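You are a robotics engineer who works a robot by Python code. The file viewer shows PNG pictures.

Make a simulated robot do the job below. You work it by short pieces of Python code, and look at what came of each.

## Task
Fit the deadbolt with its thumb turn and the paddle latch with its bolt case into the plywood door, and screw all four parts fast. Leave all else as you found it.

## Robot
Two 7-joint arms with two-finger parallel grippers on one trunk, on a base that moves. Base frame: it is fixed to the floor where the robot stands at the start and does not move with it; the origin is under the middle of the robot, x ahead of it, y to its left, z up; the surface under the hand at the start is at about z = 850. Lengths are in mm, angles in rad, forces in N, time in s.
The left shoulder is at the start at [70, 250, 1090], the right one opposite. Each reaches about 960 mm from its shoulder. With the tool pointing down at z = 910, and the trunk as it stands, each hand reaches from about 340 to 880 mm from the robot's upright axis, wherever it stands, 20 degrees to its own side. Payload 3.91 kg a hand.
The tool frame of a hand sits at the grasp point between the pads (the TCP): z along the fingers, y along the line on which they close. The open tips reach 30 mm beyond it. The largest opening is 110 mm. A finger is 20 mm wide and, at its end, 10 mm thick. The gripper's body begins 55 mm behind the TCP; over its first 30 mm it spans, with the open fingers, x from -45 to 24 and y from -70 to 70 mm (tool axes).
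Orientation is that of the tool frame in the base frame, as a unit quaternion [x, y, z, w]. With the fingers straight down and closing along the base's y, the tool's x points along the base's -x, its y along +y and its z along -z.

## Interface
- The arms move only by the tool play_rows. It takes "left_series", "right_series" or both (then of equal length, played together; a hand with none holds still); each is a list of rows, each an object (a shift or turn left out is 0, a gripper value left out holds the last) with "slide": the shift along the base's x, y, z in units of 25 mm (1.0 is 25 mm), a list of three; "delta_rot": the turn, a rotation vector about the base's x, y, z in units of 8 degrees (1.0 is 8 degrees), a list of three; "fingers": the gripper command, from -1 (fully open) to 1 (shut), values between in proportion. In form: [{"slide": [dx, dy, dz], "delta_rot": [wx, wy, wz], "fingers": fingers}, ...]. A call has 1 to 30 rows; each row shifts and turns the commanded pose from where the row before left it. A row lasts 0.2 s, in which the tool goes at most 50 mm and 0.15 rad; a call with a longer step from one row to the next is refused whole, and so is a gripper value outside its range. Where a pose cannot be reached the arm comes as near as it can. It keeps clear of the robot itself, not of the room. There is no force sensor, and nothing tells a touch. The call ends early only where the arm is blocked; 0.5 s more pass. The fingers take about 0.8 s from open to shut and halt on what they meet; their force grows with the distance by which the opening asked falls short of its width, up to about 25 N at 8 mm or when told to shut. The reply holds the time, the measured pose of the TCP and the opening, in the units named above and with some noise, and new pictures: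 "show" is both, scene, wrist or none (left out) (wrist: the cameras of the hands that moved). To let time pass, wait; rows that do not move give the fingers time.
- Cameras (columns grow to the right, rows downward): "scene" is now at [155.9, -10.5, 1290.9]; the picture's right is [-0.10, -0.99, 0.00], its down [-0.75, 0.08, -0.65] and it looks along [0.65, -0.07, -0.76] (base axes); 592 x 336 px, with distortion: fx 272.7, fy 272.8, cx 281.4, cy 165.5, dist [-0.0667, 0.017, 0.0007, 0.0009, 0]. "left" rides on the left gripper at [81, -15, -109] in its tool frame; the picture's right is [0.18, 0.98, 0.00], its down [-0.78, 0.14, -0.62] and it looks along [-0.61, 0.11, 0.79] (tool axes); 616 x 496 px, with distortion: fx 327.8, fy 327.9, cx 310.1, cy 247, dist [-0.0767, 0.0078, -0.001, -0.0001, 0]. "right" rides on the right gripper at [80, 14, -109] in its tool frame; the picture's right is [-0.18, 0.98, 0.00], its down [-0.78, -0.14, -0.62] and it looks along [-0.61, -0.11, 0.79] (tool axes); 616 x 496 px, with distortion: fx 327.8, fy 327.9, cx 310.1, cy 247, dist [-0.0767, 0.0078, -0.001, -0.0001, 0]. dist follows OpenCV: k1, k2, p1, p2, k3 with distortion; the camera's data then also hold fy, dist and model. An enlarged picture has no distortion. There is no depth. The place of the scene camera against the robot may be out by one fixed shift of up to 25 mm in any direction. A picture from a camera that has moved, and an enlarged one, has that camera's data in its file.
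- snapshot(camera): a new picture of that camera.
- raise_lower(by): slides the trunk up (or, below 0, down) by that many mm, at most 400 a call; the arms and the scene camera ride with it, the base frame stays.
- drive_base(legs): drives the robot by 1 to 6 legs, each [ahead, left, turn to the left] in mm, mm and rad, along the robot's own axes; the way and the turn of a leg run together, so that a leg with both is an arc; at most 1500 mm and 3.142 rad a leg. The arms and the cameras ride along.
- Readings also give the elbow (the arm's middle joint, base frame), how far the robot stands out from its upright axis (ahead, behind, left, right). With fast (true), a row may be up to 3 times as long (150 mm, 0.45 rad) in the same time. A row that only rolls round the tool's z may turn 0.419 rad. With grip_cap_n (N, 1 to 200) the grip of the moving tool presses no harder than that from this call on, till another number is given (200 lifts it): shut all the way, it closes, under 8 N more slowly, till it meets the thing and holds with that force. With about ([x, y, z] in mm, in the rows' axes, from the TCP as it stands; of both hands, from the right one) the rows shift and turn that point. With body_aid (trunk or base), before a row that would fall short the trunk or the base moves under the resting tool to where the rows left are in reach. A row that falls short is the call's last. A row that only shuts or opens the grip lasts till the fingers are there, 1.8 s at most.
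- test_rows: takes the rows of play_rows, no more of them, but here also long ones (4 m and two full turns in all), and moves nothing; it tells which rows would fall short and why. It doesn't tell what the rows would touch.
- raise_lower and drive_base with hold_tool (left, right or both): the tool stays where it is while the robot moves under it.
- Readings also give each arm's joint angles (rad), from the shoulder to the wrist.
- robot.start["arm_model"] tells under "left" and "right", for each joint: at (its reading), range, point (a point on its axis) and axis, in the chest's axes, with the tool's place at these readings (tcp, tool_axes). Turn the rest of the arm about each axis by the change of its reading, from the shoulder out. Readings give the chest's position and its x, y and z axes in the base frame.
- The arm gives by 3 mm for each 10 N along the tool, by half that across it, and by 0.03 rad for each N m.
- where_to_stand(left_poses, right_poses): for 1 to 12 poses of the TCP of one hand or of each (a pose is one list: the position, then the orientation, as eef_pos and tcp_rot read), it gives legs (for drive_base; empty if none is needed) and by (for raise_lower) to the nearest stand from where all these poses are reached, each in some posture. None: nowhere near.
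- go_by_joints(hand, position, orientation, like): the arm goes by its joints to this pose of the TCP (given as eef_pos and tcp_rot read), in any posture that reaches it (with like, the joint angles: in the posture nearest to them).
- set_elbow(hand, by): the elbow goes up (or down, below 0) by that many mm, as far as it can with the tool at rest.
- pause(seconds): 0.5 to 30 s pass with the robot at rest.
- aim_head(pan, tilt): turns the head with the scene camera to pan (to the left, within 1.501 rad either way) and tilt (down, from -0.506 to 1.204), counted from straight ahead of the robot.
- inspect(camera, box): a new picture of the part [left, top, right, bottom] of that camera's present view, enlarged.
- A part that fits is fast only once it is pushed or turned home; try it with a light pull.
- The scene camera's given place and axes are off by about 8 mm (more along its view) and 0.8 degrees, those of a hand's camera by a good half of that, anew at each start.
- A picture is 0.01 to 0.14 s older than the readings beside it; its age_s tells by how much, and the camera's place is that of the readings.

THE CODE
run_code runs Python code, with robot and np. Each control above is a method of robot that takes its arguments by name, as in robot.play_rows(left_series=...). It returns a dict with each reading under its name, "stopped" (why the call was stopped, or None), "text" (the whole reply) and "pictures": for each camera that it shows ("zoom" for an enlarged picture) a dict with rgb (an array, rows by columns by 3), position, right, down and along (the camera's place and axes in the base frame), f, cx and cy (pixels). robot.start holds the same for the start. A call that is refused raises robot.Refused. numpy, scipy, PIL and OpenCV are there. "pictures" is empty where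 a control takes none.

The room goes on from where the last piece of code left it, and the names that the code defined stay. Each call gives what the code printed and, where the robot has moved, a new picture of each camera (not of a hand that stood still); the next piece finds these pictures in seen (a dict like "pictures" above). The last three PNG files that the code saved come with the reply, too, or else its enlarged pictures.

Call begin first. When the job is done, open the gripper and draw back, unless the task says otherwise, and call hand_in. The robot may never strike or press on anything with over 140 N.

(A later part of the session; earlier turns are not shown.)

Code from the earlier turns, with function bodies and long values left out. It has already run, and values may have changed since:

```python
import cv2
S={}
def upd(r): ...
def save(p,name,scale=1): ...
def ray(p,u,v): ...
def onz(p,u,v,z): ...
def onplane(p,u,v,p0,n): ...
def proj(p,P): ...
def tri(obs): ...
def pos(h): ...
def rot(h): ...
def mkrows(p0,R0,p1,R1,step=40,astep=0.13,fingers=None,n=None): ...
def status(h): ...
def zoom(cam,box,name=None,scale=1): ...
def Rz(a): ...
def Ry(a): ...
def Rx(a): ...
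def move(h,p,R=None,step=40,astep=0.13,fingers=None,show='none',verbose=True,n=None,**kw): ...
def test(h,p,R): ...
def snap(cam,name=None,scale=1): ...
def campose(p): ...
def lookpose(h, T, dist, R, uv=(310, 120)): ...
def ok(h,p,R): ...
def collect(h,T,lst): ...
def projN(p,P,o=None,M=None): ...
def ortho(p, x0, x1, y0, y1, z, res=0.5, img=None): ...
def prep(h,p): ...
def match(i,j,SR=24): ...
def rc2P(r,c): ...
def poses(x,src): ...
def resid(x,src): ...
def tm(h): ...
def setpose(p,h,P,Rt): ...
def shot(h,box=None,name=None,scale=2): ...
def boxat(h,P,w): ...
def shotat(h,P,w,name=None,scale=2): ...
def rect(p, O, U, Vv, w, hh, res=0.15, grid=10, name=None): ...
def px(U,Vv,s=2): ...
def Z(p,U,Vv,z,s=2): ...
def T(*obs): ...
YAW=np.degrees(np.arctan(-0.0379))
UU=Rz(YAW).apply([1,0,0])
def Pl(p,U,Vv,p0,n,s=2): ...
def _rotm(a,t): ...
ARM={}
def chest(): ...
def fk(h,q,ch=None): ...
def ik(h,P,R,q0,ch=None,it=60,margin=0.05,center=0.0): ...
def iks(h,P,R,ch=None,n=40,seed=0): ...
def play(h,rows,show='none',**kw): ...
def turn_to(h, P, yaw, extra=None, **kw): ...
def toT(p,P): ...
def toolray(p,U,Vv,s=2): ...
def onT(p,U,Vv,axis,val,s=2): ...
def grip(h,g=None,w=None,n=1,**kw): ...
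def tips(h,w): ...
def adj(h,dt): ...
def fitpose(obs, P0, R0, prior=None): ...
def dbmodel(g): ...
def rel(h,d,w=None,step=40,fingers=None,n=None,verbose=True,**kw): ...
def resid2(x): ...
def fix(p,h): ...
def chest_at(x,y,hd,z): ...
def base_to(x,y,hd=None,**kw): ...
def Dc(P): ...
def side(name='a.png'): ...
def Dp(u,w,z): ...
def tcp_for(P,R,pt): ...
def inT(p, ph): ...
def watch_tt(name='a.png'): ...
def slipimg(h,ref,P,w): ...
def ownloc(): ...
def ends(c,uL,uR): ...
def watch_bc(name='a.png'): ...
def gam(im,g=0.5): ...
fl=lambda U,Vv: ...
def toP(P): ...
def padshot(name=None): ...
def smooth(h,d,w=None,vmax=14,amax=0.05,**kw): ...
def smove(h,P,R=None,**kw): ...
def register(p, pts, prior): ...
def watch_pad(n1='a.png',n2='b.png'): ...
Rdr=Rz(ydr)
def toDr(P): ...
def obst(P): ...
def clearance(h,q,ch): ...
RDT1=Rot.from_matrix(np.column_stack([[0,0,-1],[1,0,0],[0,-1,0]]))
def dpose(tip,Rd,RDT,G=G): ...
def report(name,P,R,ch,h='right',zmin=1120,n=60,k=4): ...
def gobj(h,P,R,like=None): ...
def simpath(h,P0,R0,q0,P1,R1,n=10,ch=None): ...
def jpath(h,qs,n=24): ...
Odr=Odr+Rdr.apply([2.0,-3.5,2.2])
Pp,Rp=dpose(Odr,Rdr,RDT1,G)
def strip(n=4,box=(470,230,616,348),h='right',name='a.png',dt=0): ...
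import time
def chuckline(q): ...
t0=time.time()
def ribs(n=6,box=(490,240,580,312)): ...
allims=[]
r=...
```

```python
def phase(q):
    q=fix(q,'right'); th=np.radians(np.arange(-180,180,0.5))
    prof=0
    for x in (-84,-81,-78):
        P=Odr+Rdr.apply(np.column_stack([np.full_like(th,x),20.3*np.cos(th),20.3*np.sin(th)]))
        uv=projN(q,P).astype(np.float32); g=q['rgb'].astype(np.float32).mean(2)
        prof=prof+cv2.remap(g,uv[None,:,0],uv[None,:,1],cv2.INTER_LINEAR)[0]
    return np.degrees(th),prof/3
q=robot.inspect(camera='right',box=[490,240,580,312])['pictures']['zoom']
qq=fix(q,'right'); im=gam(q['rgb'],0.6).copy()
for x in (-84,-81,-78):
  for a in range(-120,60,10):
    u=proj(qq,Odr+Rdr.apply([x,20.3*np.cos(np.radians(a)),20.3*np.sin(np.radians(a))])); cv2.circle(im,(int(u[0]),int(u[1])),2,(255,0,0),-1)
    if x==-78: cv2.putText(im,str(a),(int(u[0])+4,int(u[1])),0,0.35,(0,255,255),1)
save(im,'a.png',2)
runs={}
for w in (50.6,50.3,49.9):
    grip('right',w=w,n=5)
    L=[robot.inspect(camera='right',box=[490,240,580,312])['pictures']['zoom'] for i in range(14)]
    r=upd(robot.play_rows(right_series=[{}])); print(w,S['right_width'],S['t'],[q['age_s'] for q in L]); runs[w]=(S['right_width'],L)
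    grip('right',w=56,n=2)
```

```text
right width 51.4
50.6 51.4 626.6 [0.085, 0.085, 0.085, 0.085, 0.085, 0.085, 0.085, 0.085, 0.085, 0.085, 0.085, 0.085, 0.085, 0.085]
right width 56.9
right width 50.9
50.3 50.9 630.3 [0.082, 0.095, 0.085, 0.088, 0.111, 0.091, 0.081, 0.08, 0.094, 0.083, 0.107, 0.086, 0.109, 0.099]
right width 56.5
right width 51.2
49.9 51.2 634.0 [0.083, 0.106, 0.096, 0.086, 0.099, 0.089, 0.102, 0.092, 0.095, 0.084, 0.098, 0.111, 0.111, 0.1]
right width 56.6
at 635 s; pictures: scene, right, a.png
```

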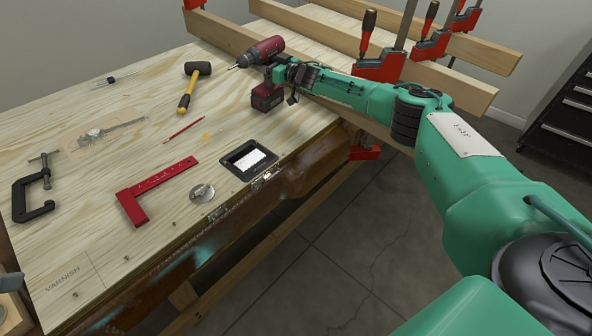

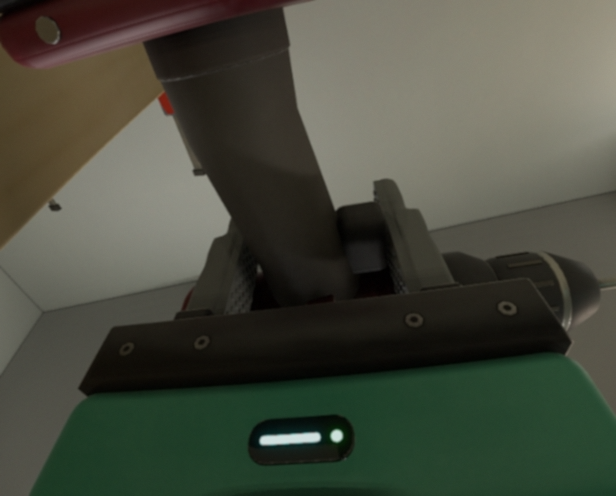

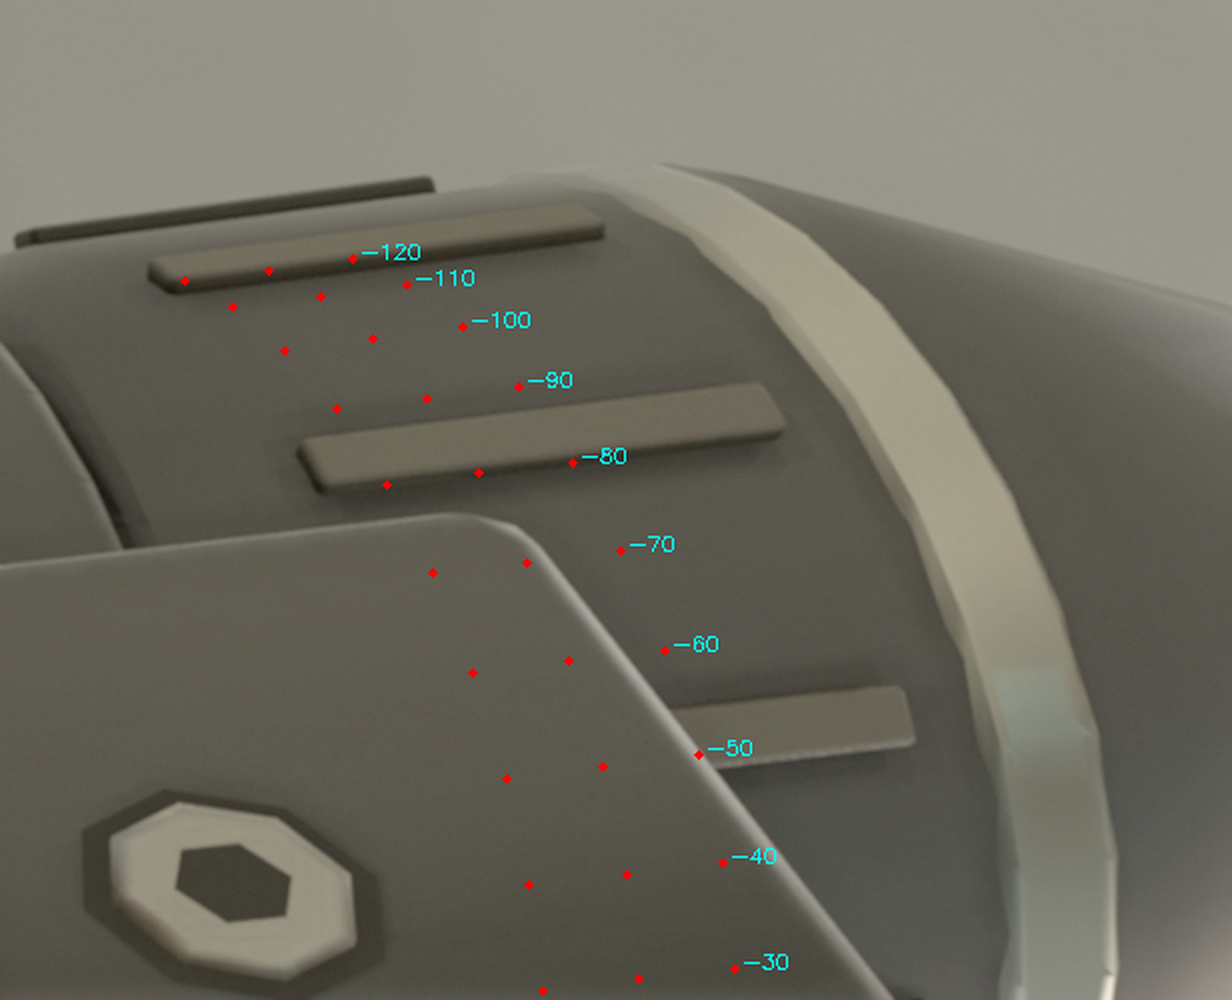

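```python
def phase(q):
    q=fix(q,'right'); a=np.arange(-100,-40,0.5); th=np.radians(a); prof=0
    for x in (-74,-73,-72):
        P=Odr+Rdr.apply(np.column_stack([np.full_like(th,x),20.3*np.cos(th),20.3*np.sin(th)]))
        uv=projN(q,P).astype(np.float32); g=q['rgb'].astype(np.float32); g=g[...,0]-0.7*g[...,2]
        prof=prof+cv2.remap(g,uv[None,:,0],uv[None,:,1],cv2.INTER_LINEAR)[0]
    prof=prof-np.polyval(np.polyfit(a,prof,1),a)
    return (np.degrees(np.angle((prof*np.exp(1j*th*12)).sum()))/12)%30
def analyse(L):
    ph=np.array([phase(q) for q in L]); ag=np.array([q['age_s'] for q in L])*1000
    out=[]
    for i in range(len(L)-1):
        da=ag[i+1]-ag[i]
        c=[(abs(((dt-da)/33.333)-round((dt-da)/33.333)),dt,round((dt-da)/33.333)) for dt in range(80,180,10)]
        e,dt,n=min(c); out.append((dt,n,round((ph[i+1]-ph[i])%30,1)))
    return out
for w,(ww,L) in runs.items(): print(w,ww,analyse(L))
```

```text
50.6 51.4 [(100, 3, np.float64(0.3)), (100, 3, np.float64(28.2)), (100, 3, np.float64(0.7)), (100, 3, np.float64(0.8)), (100, 3, np.float64(0.8)), (100, 3, np.float64(29.1)), (100, 3, np.float64(0.6)), (100, 3, np.float64(30.0)), (100, 3, np.float64(0.1)), (100, 3, np.float64(28.9)), (100, 3, np.float64(0.2)), (100, 3, np.float64(29.2)), (100, 3, np.float64(0.7))]
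50.3 50.9 [(80, 2, np.float64(2.7)), (90, 3, np.float64(17.4)), (170, 5, np.float64(3.5)), (90, 2, np.float64(4.2)), (80, 3, np.float64(23.4)), (90, 3, np.float64(15.4)), (100, 3, np.float64(18.2)), (80, 2, np.float64(3.7)), (90, 3, np.float64(23.9)), (90, 2, np.float64(26.7)), (80, 3, np.float64(21.7)), (90, 2, np.float64(4.2)), (90, 3, np.float64(16.8))]
49.9 51.2 [(90, 2, np.float64(5.3)), (90, 3, np.float64(24.5)), (90, 3, np.float64(17.8)), (80, 2, np.float64(6.0)), (90, 3, np.float64(17.5)), (80, 2, np.float64(3.8)), (90, 3, np.float64(19.7)), (170, 5, np.float64(3.8)), (90, 3, np.float64(18.8)), (80, 2, np.float64(3.2)), (80, 2, np.float64(4.9)), (100, 3, np.float64(24.6)), (90, 3, np.float64(15.6))]
at 635 s; pictures: none, as the robot has not moved
```

```python
for w in (49.5,49.1,48.7,48.2):
    grip('right',w=w,n=5); ws=[S['right_width']]
    L=[robot.inspect(camera='right',box=[490,240,580,312])['pictures']['zoom'] for i in range(12)]
    r=upd(robot.play_rows(right_series=[{}])); runs[w]=(S['right_width'],L)
    grip('right',w=56,n=2)
for w,(ww,L) in runs.items():
    o=[(2 if n==5 else n,d) for dt,n,d in analyse(L)]
    xs=np.arange(0,30,0.1); sc=[np.mean([np.cos(np.radians(12*(n*x-d))) for n,d in o]) for x in xs]
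    print(w,ww,'x=%.1f'%xs[np.argmax(sc)],'score %.2f'%max(sc),[(n,float(d)) for n,d in o])
```

```text
right width 51.0
right width 55.9
right width 50.6
right width 56.1
right width 51.1
right width 56.2
right width 50.2
right width 56.5
50.6 51.4 x=0.0 score 0.98 [(3, 27.8), (3, 1.5), (3, 29.3), (3, 29.7), (3, 0.2), (3, 0.2), (3, 29.2), (3, 1.5), (3, 29.0), (3, 0.7), (3, 29.7), (3, 29.7), (3, 0.6)]
50.3 50.9 x=16.6 score 0.65 [(2, 2.9), (3, 17.4), (2, 3.3), (2, 4.2), (3, 22.3), (3, 16.8), (3, 17.8), (2, 3.9), (3, 1.1), (2, 19.2), (3, 22.2), (2, 4.2), (3, 16.8)]
49.9 51.2 x=16.8 score 0.87 [(2, 5.4), (3, 20.7), (3, 21.6), (2, 6.0), (3, 17.5), (2, 3.8), (3, 19.6), (2, 4.0), (3, 18.8), (2, 3.0), (2, 5.1), (3, 14.7), (3, 25.3)]
49.5 51.0 x=18.9 score 0.98 [(2, 7.6), (3, 26.1), (2, 7.6), (3, 26.0), (3, 25.9), (2, 7.6), (6, 25.8), (2, 8.7), (3, 25.0), (3, 26.2), (2, 8.4)]
49.1 50.5 x=20.5 score 0.94 [(3, 2.7), (3, 1.9), (2, 12.0), (3, 2.6), (2, 7.3), (3, 1.3), (2, 12.4), (2, 12.2), (3, 0.5), (2, 8.2), (3, 0.5)]
48.7 50.7 x=17.9 score 0.89 [(3, 23.9), (2, 8.6), (3, 24.5), (3, 23.6), (2, 8.2), (3, 22.5), (3, 28.4), (3, 22.5), (2, 7.9), (3, 21.4), (4, 8.7)]
48.2 50.1 x=0.3 score 1.00 [(3, 1.3), (3, 1.2), (3, 1.3), (2, 0.6), (2, 0.8), (3, 1.1), (2, 0.9), (3, 0.9), (3, 0.5), (2, 29.9), (2, 0.1)]
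at 649 s; pictures: scene, right, 1015_zoom.png, 1016_zoom.png, 1017_zoom.png
```

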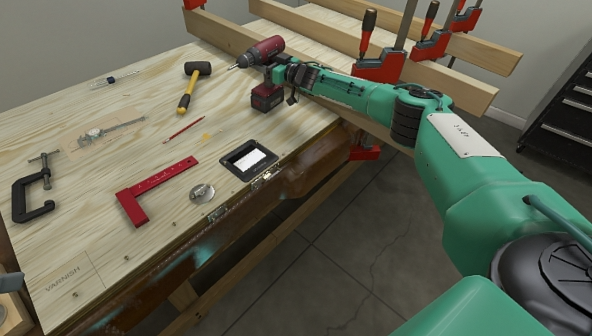

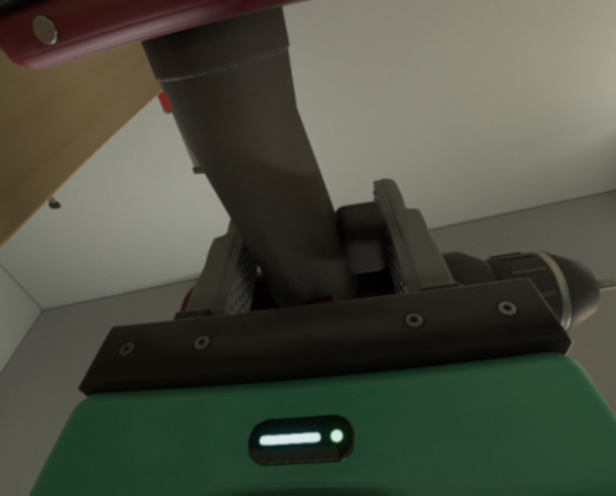

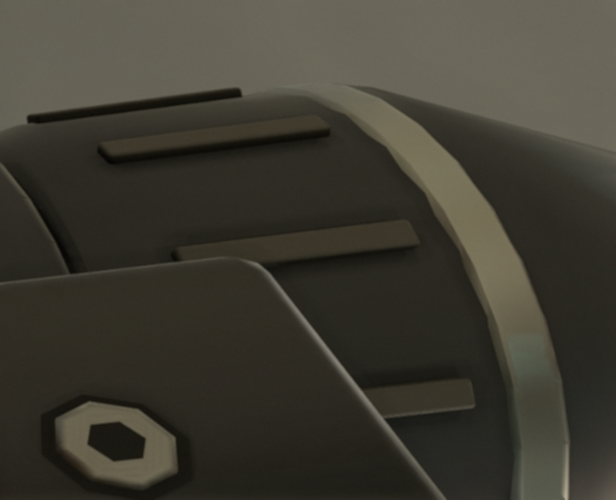

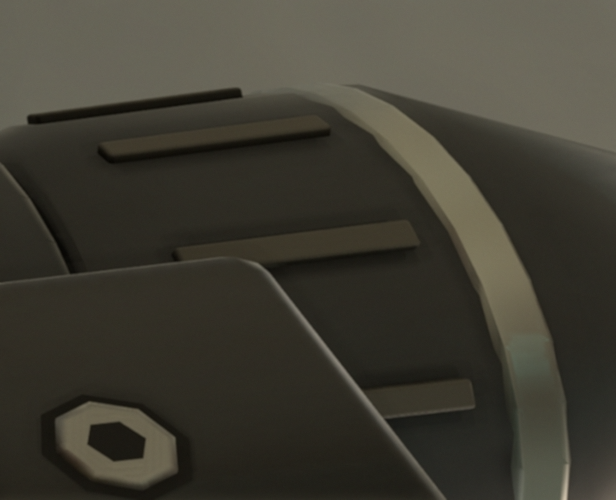

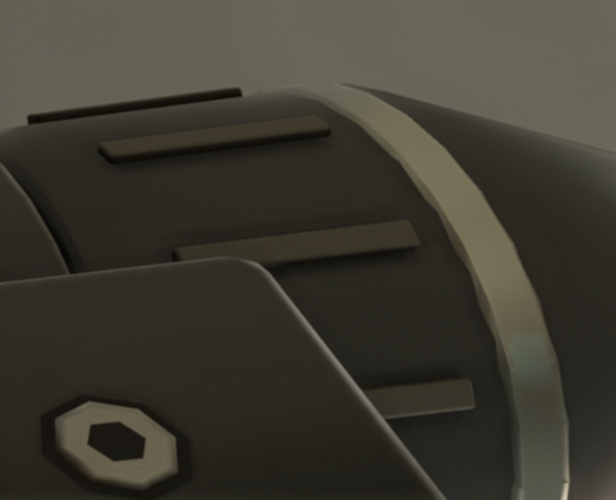

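```python
Pstand=pos('right').copy(); Rstand=rot('right')
zb0=zoom('scene',[215,20,325,120],'z0.png',2)
rel('right',[0,0,4.5],n=3)
grip('right',w=51.8,n=4)
print(pos('right'))
for i in range(3):
    smooth('right',[0,0,6],vmax=3); print(np.degrees((rot('right')*Rp.inv()).as_rotvec()))
z=zoom('scene',[215,20,325,120],'z.png',2)
p=shot('right',None,'r.png',2)
```

```text
right at [  575.8 -1117.4  1047.4] w 56.8
right width 52.2
[  575.9 -1117.1  1046.1]
right at [  577.  -1119.4  1049.3] w 52.1
[ 0.08  0.08 -0.14]
right at [  575.  -1119.1  1055.6] w 52.1
[0.24 0.09 0.03]
right at [  576.1 -1120.2  1062.3] w 52.1
[ 0.    0.   -0.06]
at 655 s; pictures: scene, right, z0.png, z.png, r.png
```

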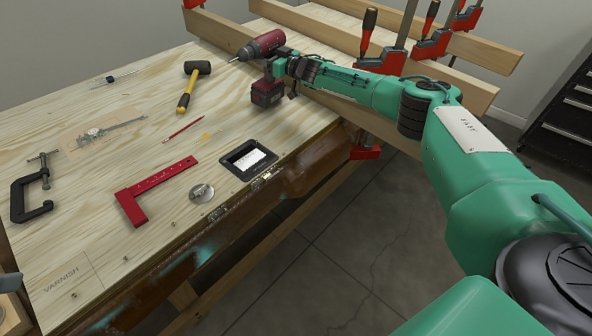

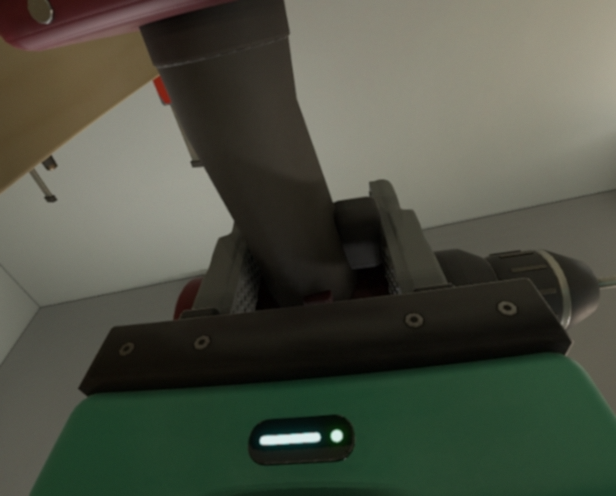

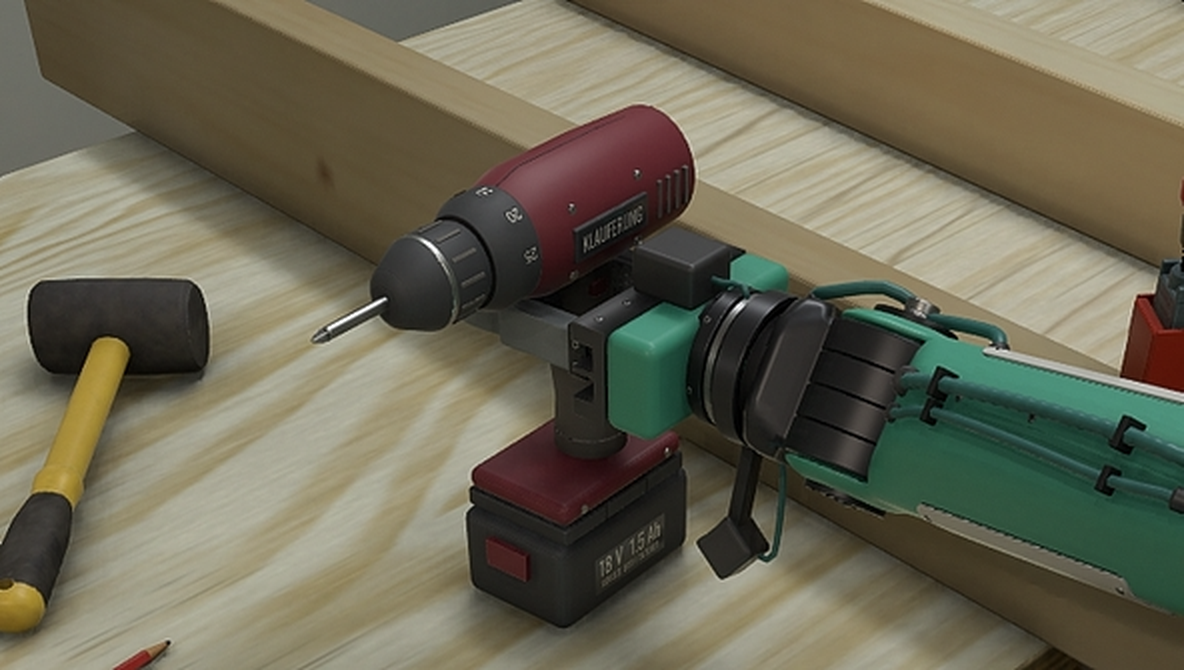

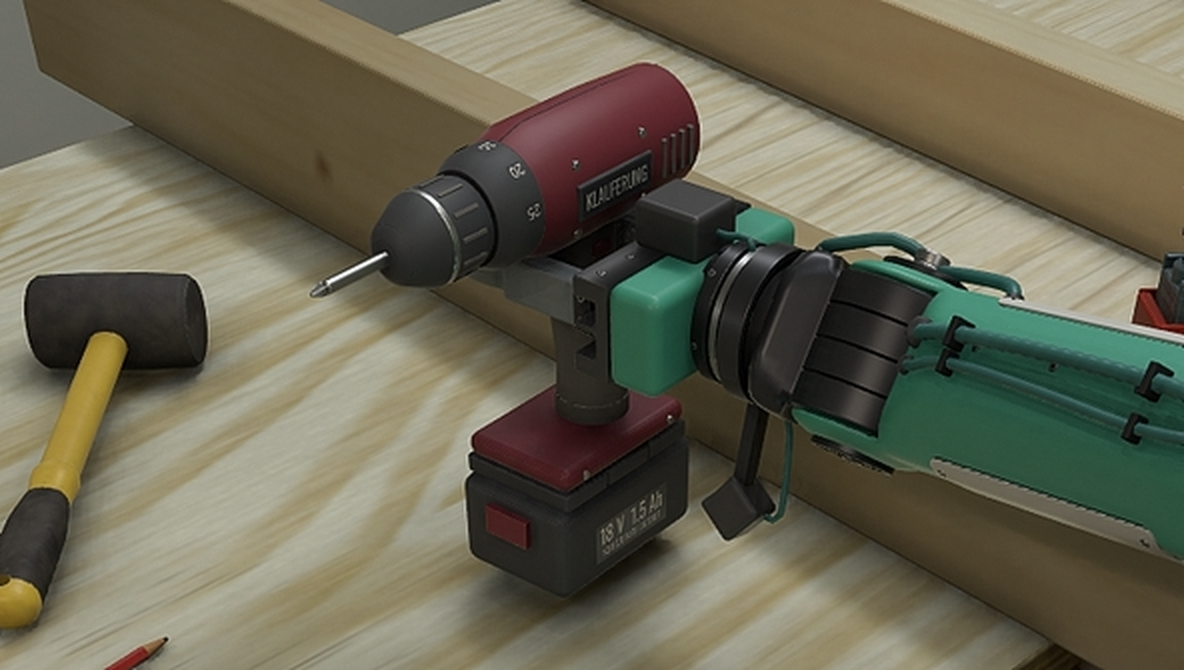

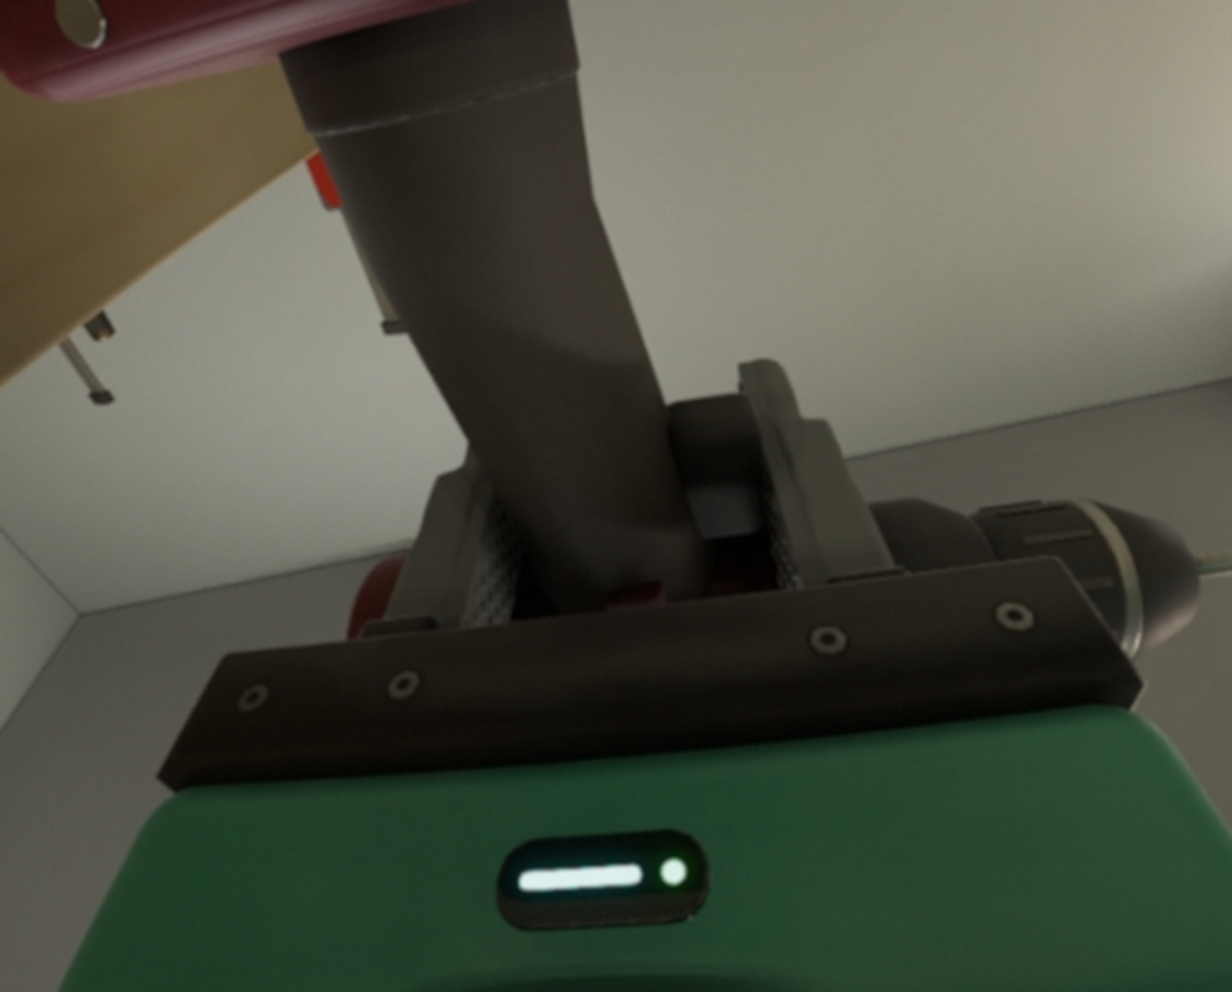

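```python
def running():
    a=[robot.snapshot(camera='right')['pictures']['right']['age_s'] for i in range(3)]
    return len(set(a))>1
bx=[222,28,298,118]
za=zoom('scene',bx); print('running',running())
grip('right',g=1,n=3); print(pos('right'),np.degrees((rot('right')*Rp.inv()).as_rotvec()))
zb=zoom('scene',bx); pb=shot('right'); print('running',running())
grip('right',w=52,n=4); print(pos('right'))
zc=zoom('scene',bx); pc=shot('right'); print('running',running())
print(za['rgb'].shape)
save(np.hstack([za['rgb'],zb['rgb'],zc['rgb']]),'a.png',1.6)
save(np.hstack([gam(pb['rgb'],0.6),gam(pc['rgb'],0.6)]),'b.png',1)
```

```text
running False
right width 44.6
[  575.9 -1120.7  1062.4] [-0.08  0.08 -0.14]
running True
right width 51.4
[  575.8 -1121.1  1063.1]
running False
(335, 592, 3)
at 658 s; pictures: scene, right, b.png
```

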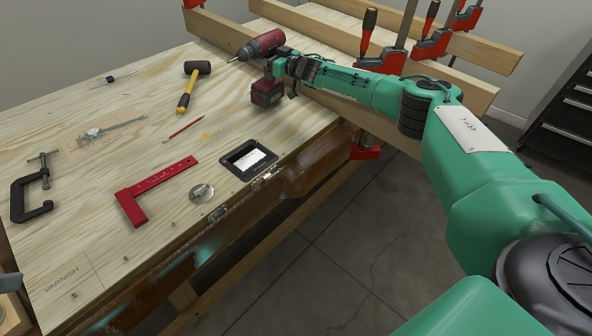

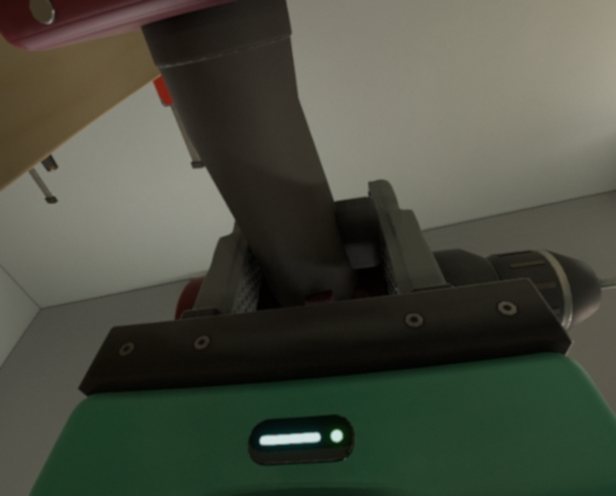

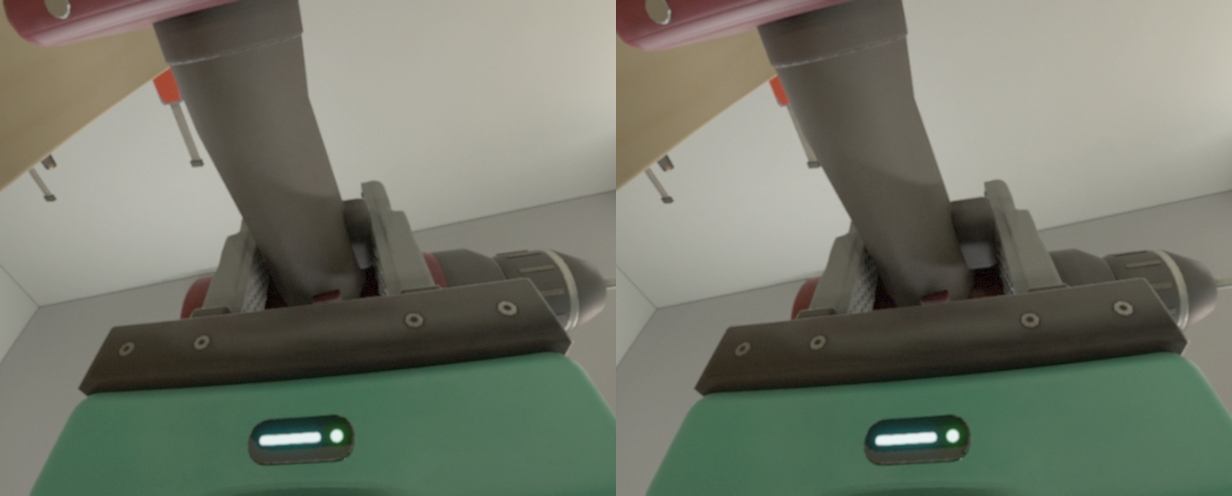

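```python
GH=np.array([-168.5,-3,-39.]); 
SC={'d1':Dp(-12.8,17.5,866),'d2':Dp(-12.8,-20.5,866),'c1':Dp(-12.8,-127,866),'c2':Dp(-12.8,-214,866)}
Rh=Rz(YAW)
for base in [(-130,-200,-1.1,1100),(-158,-250,-1.1,1100),(-100,-230,-1.25,1100),(-158,-300,-0.9,1100)]:
    ch=chest_at(*base); print('BASE',base)
    for k in ('d1','c2'):
        P,R=dpose(SC[k],Rh,RDT1,GH); report(k,P,R,ch,zmin=700,n=40,k=3)
```

```text
BASE (-130, -200, -1.1, 1100)
d1 [ 174. -683.  827.]
   m 0.17 cl 84 [ 0.61 -0.05 -1.28  1.53 -1.04 -1.84  1.39] [-179. -567.  779.]
   m 0.09 cl 84 [ 0.18 -0.31 -0.78  1.53 -1.57 -1.32  1.25] [-162. -389.  733.]
   m 0.05 cl 84 [ 0.15 -0.35 -0.74  1.53  1.51  1.27 -1.89] [-157. -371.  735.]
c2 [ 165. -914.  827.]
   m 0.44 cl 93 [ 1.    0.12 -1.42  1.18 -0.55 -1.56  1.71] [-192. -690.  890.]
   m 0.39 cl 93 [ 0.72 -0.01 -0.9   1.18 -1.01 -1.33  1.47] [-180. -611.  809.]
   m 0.35 cl 93 [ 1.24  0.11 -1.82  1.18 -0.18 -1.65  1.95] [-171. -722.  967.]
BASE (-158, -250, -1.1, 1100)
d1 [ 174. -683.  827.]
   m 0.14 cl 84 [ 0.56 -0.17 -1.29  1.46 -1.12 -1.87  1.37] [-176. -579.  774.]
   m 0.05 cl 84 [ 0.2  -0.35 -0.9   1.46 -1.59 -1.45  1.28] [-174. -433.  740.]
   m 0.05 cl 84 [ 0.2  -0.35 -0.9   1.46  1.55  1.44 -1.86] [-174. -433.  740.]
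c2 [ 165. -914.  827.]
   m 0.37 cl 93 [ 0.96  0.04 -1.39  1.19 -0.61 -1.64  1.67] [-195. -718.  874.]
   m 0.28 cl 93 [ 0.63 -0.13 -0.83  1.19 -1.15 -1.33  1.42] [-180. -615.  791.]
   m 0.26 cl 93 [ 1.23  0.03 -1.84  1.19 -0.15 -1.75  1.95] [-170. -757.  965.]
BASE (-100, -230, -1.25, 1100)
d1 [ 174. -683.  827.]
   m 0.18 cl 84 [ 0.58 -0.13 -1.38  1.55 -1.06 -1.82  1.37] [-179. -562.  774.]
   m 0.06 cl 84 [ 0.09 -0.35 -0.91  1.55  1.53  1.28 -1.9 ] [-157. -374.  733.]
   m 0.05 cl 84 [ 0.09 -0.35 -0.9   1.55 -1.62 -1.27  1.25] [-156. -371.  733.]
c2 [ 165. -914.  827.]
   m 0.40 cl 93 [ 0.96  0.   -1.43  1.2  -0.61 -1.54  1.67] [-193. -683.  875.]
   m 0.35 cl 93 [ 1.23 -0.02 -1.84  1.2  -0.2  -1.66  1.93] [-173. -723.  963.]
   m 0.22 cl 93 [ 0.59 -0.18 -0.81  1.2  -1.19 -1.19  1.39] [-161. -567.  785.]
BASE (-158, -300, -0.9, 1100)
d1 [ 174. -683.  827.]
   m 0.12 cl 84 [ 0.37 -0.12 -1.12  1.61 -1.37 -1.88  1.26] [-165. -590.  736.]
   m 0.06 cl 84 [ 0.05 -0.34 -0.78  1.61  1.39  1.47 -1.89] [-173. -445.  730.]
c2 [ 165. -914.  827.]
   m 0.40 cl 93 [ 0.58  0.13 -0.9   1.49 -1.04 -1.6   1.38] [-194. -712.  775.]
   m 0.40 cl 93 [ 0.45  0.   -0.69  1.49  1.91  1.43 -1.84] [-183. -652.  749.]
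   m 0.33 cl 93 [ 0.4  -0.07 -0.58  1.49 -1.33 -1.33  1.27] [-173. -619.  741.]
at 658 s; pictures: none, as the robot has not moved
```

```python
print(ARM['right']['lo'],ARM['right']['hi'])
def best(h,P,R,ch,seeds):
    b=(-1,None)
    for s in seeds:
        q,o=ik(h,P,R,s,ch)
        if o:
            m=np.minimum(q-ARM[h]['lo'],ARM[h]['hi']-q).min()
            if m>b[0]: b=(m,q)
    return b
seeds=[[1,0.12,-1.42,1.18,-0.55,-1.56,1.71],[0.72,0,-0.9,1.18,-1.0,-1.33,1.47],[1.24,0.11,-1.82,1.18,-0.18,-1.65,1.95],[0.9,0.4,-1.3,1.4,-0.6,-1.4,1.4]]
res=[]
for x in (-160,-100,-50):
  for y in (-200,-130,-60):
    for hd in (-1.1,-1.3,-1.55):
      for z in (950,1050,1150):
        ch=chest_at(x,y,hd,z); o=[]
        for k in ('d1','c2'):
            P,R=dpose(SC[k],Rh,RDT1,GH); o.append(best('right',P,R,ch,seeds))
        res.append((min(o[0][0],o[1][0]),(x,y,hd,z),o))
res.sort(key=lambda a:-a[0])
for r_ in res[:14]: print(round(r_[0],2),r_[1],r_[2][0][1],r_[2][1][1])
```

```text
[-1.15 -0.4  -2.57  0.03 -2.86 -2.01 -3.  ] [2.97 2.57 2.57 2.51 2.86 2.01 3.  ]
0.53 (-50, -60, -1.1, 1150) [ 0.48  0.13 -0.97  1.5  -1.09 -1.46  1.46] [ 1.02  0.2  -1.41  0.86 -0.56 -1.21  1.9 ]
0.49 (-50, -60, -1.1, 1050) [ 0.56  0.13 -0.92  1.69 -1.01 -1.52  1.23] [ 1.11  0.3  -1.35  1.1  -0.46 -1.29  1.71]
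0.44 (-50, -130, -1.1, 1150) [ 0.41  0.11 -1.04  1.61 -1.16 -1.56  1.42] [ 0.87  0.25 -1.24  1.13 -0.7  -1.34  1.75]
0.42 (-100, -60, -1.1, 1050) [ 0.62  0.02 -0.94  1.54 -1.03 -1.51  1.26] [ 1.33  0.15 -1.78  0.91 -0.13 -1.31  1.92]
0.42 (-100, -60, -1.1, 1150) [ 0.55  0.02 -0.99  1.35 -1.1  -1.45  1.49] [ 1.06  0.03 -1.42  0.6  -0.57 -1.14  1.95]
0.42 (-50, -60, -1.1, 950) [ 0.67  0.09 -0.86  1.8  -0.93 -1.59  1.02] [ 1.12  0.31 -1.12  1.23 -0.47 -1.3   1.44]
0.4 (-100, -130, -1.1, 1150) [ 0.47 -0.   -1.05  1.45 -1.16 -1.56  1.45] [ 0.99  0.13 -1.43  0.95 -0.57 -1.37  1.85]
0.39 (-100, -60, -1.1, 950) [ 0.72 -0.01 -0.88  1.65 -0.96 -1.58  1.06] [ 1.46  0.22 -1.73  1.06 -0.05 -1.36  1.78]
0.38 (-100, -130, -1.1, 1050) [ 0.55 -0.01 -1.01  1.64 -1.11 -1.62  1.22] [ 0.99  0.18 -1.2   1.18 -0.62 -1.4   1.58]
0.38 (-50, -130, -1.1, 1050) [ 0.49  0.09 -1.    1.79 -1.1  -1.63  1.18] [ 0.95  0.31 -1.19  1.34 -0.6  -1.42  1.56]
0.35 (-50, -60, -1.3, 1050) [ 0.87  0.05 -1.34  1.52 -0.71 -1.65  1.46] [ 1.16 -0.03 -1.4   0.78 -0.49 -1.13  1.75]
0.35 (-100, -200, -1.1, 1150) [ 0.4  -0.04 -1.12  1.53 -1.24 -1.66  1.41] [ 0.84  0.14 -1.27  1.17 -0.74 -1.48  1.71]
0.34 (-50, -200, -1.1, 1150) [ 0.34  0.07 -1.12  1.68 -1.25 -1.66  1.38] [ 0.59  0.16 -0.9   1.33 -1.01 -1.31  1.53]
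0.34 (-50, -130, -1.3, 1150) [ 0.45 -0.06 -1.13  1.46 -1.16 -1.46  1.44] [ 1.01 -0.03 -1.48  0.86 -0.59 -1.26  1.87]
at 658 s; pictures: none, as the robot has not moved
```

```python
def RD(yaw): return Rz(yaw)*RDT1
ch=chest(); q=np.array(S['right_joint angles']); P0=pos('right'); R0=rot('right')
way=[(np.array([560,-1080,1130.]),RD(94)),(np.array([480,-950,1180.]),RD(94)),(np.array([450,-880,1180.]),RD(75)),(np.array([420,-860,1170.]),RD(55))]
for P1,R1 in way:
    q=simpath('right',P0,R0,q,P1,R1,n=20,ch=ch); P0,R0=P1,R1
rows=[]; P0=pos('right'); R0=rot('right')
for P1,R1 in way:
    rows+=mkrows(P0,R0,P1,R1); P0,R0=P1,R1
print(len(rows)); print(robot.test_rows(right_series=rows)['text'])
# after the drive
b0=S['robot x, y, heading']; b1=(-90,-130,-1.1)
Rb=Rz(np.degrees(b1[2]-b0[2])); P2=np.array([b1[0],b1[1],0])+Rb.apply(P0-[b0[0],b0[1],0]); R2=Rb*R0; print(P2,np.degrees((R2*RDT1.inv()).as_rotvec()))
ch2=chest_at(*b1,1130); P2[2]-=115
Pd,Rd=dpose(SC['d1']-UU*40,Rh,RDT1,GH)
q=simpath('right',P2,R2,q,Pd+[0,0,150],Rd,n=20,ch=ch2)
q=simpath('right',Pd+[0,0,150],Rd,q,Pd,Rd,n=20,ch=ch2)
```

```text
end q [ 1.31  0.94 -1.44  1.09  0.56  0.22  0.89] elbow [    8. -1036.  1183.] min clear 34 margin 0.74
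end q [ 0.87  1.03 -0.79  1.73  0.43 -0.28  0.8 ] elbow [  -66. -1043.  1115.] min clear 68 margin 0.79
end q [ 0.66  0.78 -0.55  2.   -0.07 -0.89  0.96] elbow [ -32. -985. 1024.] min clear 78 margin 0.51
end q [ 0.63  0.59 -0.59  2.07 -0.43 -1.32  0.99] elbow [   2. -934.  982.] min clear 121 margin 0.44
14
every row is in reach
[ -48.85 -862.06 1170.  ] [0.   0.   6.13]
end q [ 0.6   0.08 -0.99  1.88 -1.03 -1.72  1.04] elbow [-187. -522.  807.] min clear 144 margin 0.29
end q [ 0.46  0.13 -1.08  1.65 -1.11 -1.62  1.39] elbow [-226. -486.  777.] min clear 124 margin 0.30
at 658 s; pictures: scene
```

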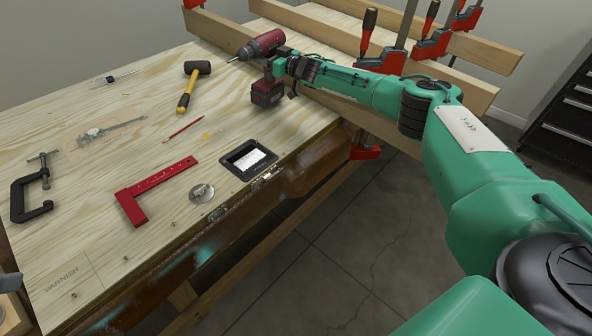

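```python
smove('right',np.array([570,-1110,1120.]),RD(94),vmax=10,amax=0.04)
smove('right',np.array([540,-1040,1180.]),RD(94),vmax=12,amax=0.04); print(S['right_joint angles'],S['right_elbow'])
smove('right',np.array([480,-950,1185.]),RD(94),vmax=12,amax=0.04); print(S['right_joint angles'],S['right_elbow'])
print(np.degrees((rot('right')*RD(94).inv()).as_rotvec()),running())
```

```text
right at [  569.9 -1109.   1119.8] w 51.4
right at [  540.2 -1039.3  1179.8] w 51.1
[1.299, 1.03, -1.312, 1.346, 0.532, 0.026, 0.895] [-26.1, -1048.8, 1191.8]
right at [ 479.7 -951.2 1187. ] w 51.1
[0.942, 1.075, -0.885, 1.742, 0.34, -0.276, 0.941] [-73.6, -1047.4, 1135.9]
[-0.41  0.15 -0.19] False
at 668 s; pictures: scene, right
```

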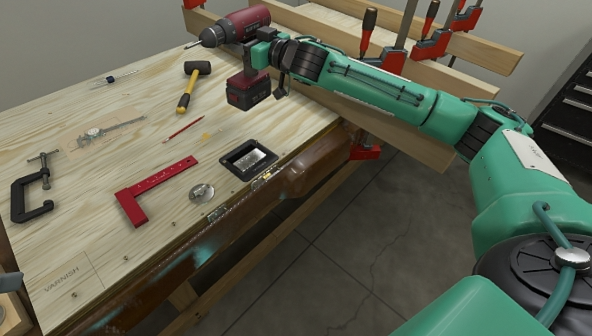

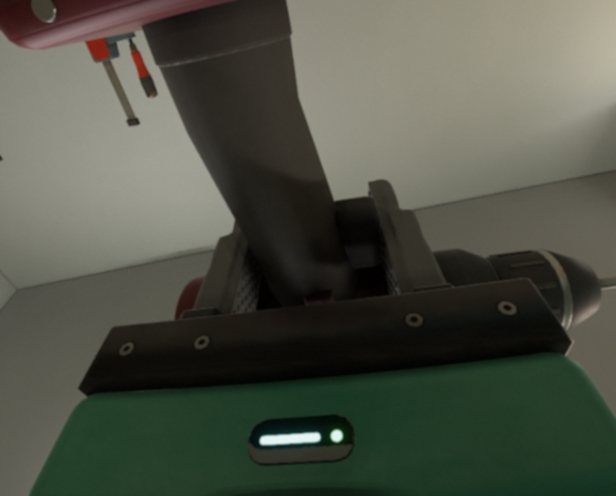

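```python
smove('right',np.array([450,-880,1180.]),RD(75),vmax=12,amax=0.04); print(S['right_joint angles'],S['right_elbow'])
smove('right',np.array([420,-860,1170.]),RD(55),vmax=12,amax=0.04); print(S['right_joint angles'],S['right_elbow'])
print(running())
r=upd(robot.aim_head(pan=-1.45,tilt=0.6)); save(r['pictures']['scene'],'a.png',2)
r=upd(robot.aim_head(pan=1.3,tilt=0.8)); save(r['pictures']['scene'],'b.png',2)
r=upd(robot.aim_head(pan=0,tilt=0.8)); save(r['pictures']['scene'],'c.png',2)
```

```text
right at [ 450.6 -877.6 1179.7] w 51.5
[0.737, 0.862, -0.675, 2.014, -0.086, -0.901, 1.089] [-37.9, -1007.6, 1056.1]
right at [ 418.7 -861.4 1169.3] w 51.5
[0.709, 0.689, -0.707, 2.082, -0.396, -1.367, 1.105] [2.0, -961.6, 1014.8]
False
at 681 s; pictures: scene, right, a.png, b.png, c.png
```

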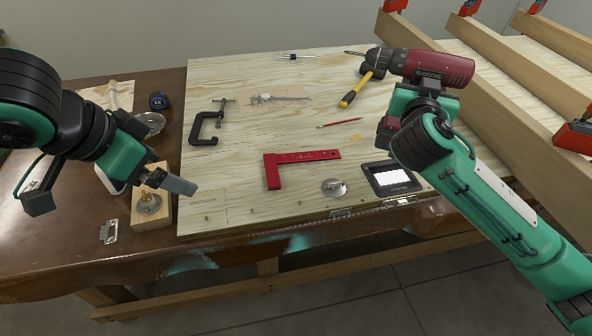

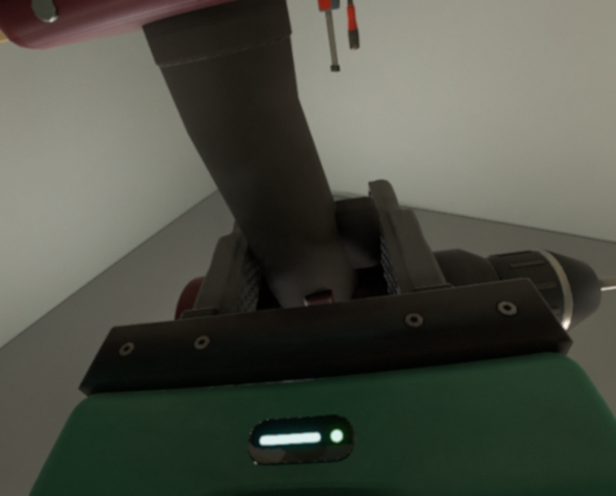

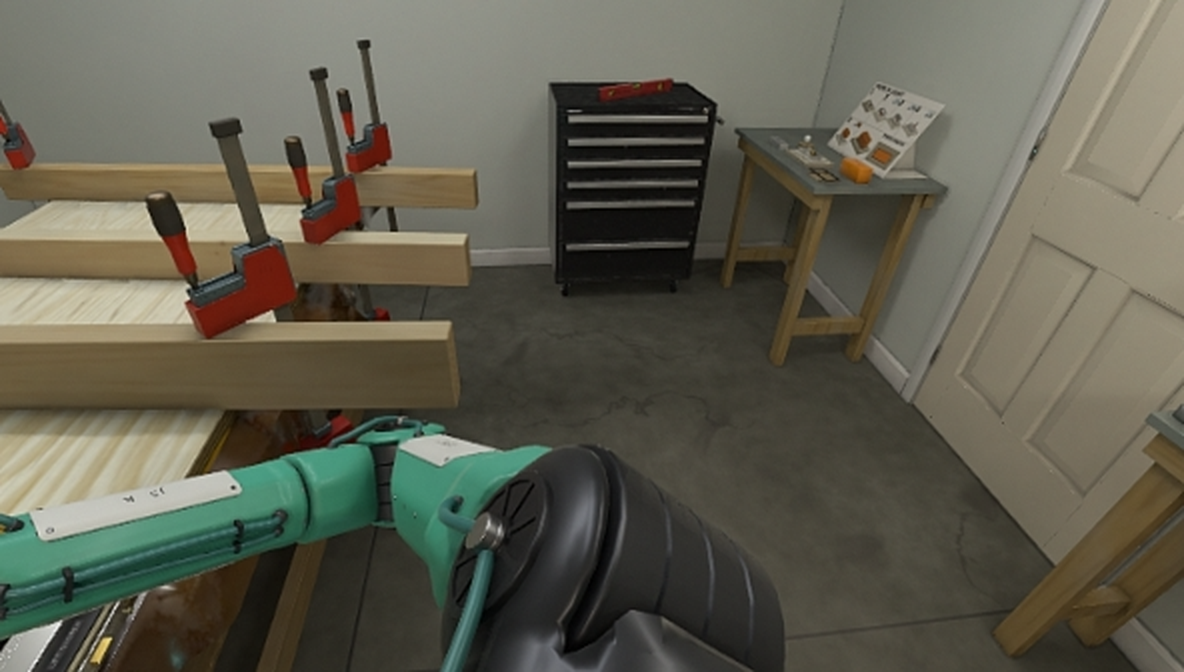

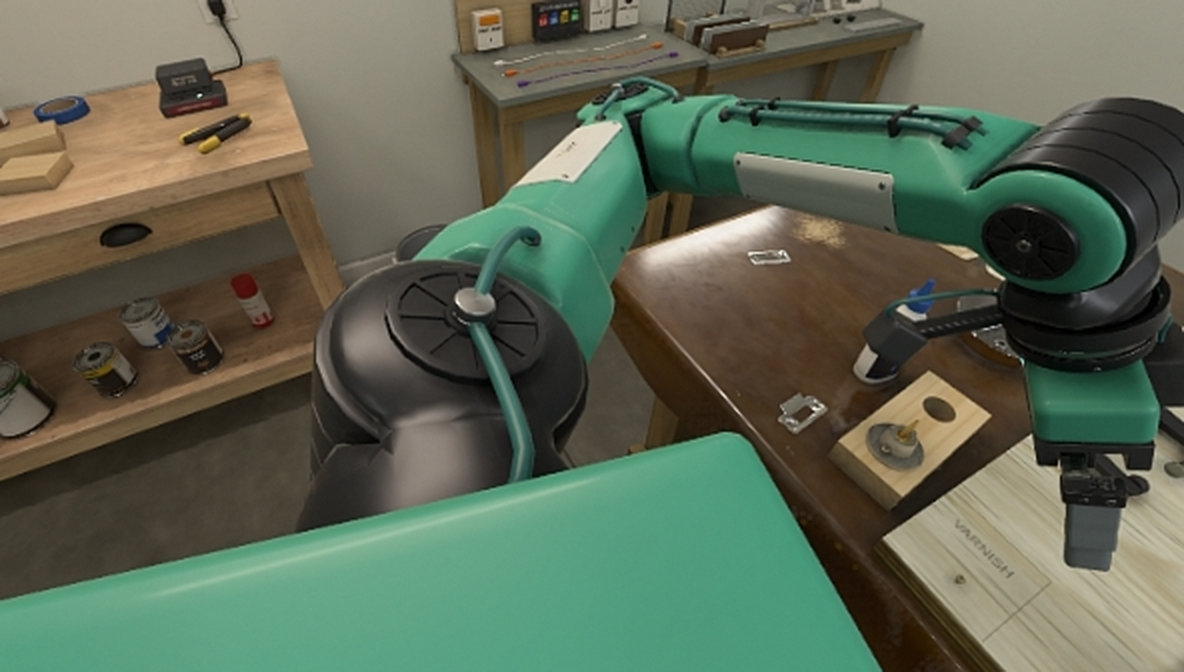

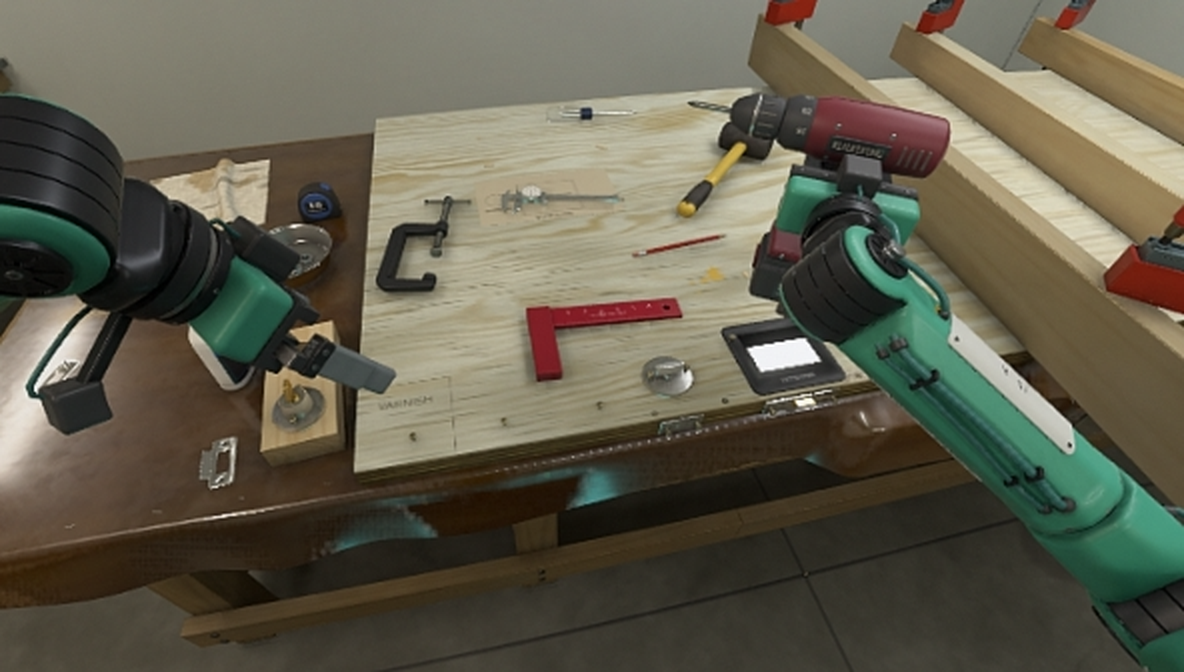

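```python
base_to(-90,-130,-1.1)
status('right'); status('left'); print(running())
r=upd(robot.aim_head(pan=0.15,tilt=0.7)); save(r['pictures']['scene'],'c.png',2)
```

```text
base [-88.6, -133.6, -1.105] chest [-85.2, -138.1, 1246.3]
right pos [ -47.1 -861.  1169.1] x [ 0. -0. -1.] z [ 0.11 -0.99  0.  ] w 51.9 q [0.709, 0.689, -0.707, 2.084, -0.396, -1.367, 1.105]
left pos [ 280.5 -460.  1150.2] x [ 0.2   0.84 -0.5 ] z [-0.11 -0.49 -0.87] w 110.0 q [1.244, 1.009, -0.948, 2.402, 1.393, -1.503, 0.611]
False
at 703 s; pictures: scene, right, left, c.png
```

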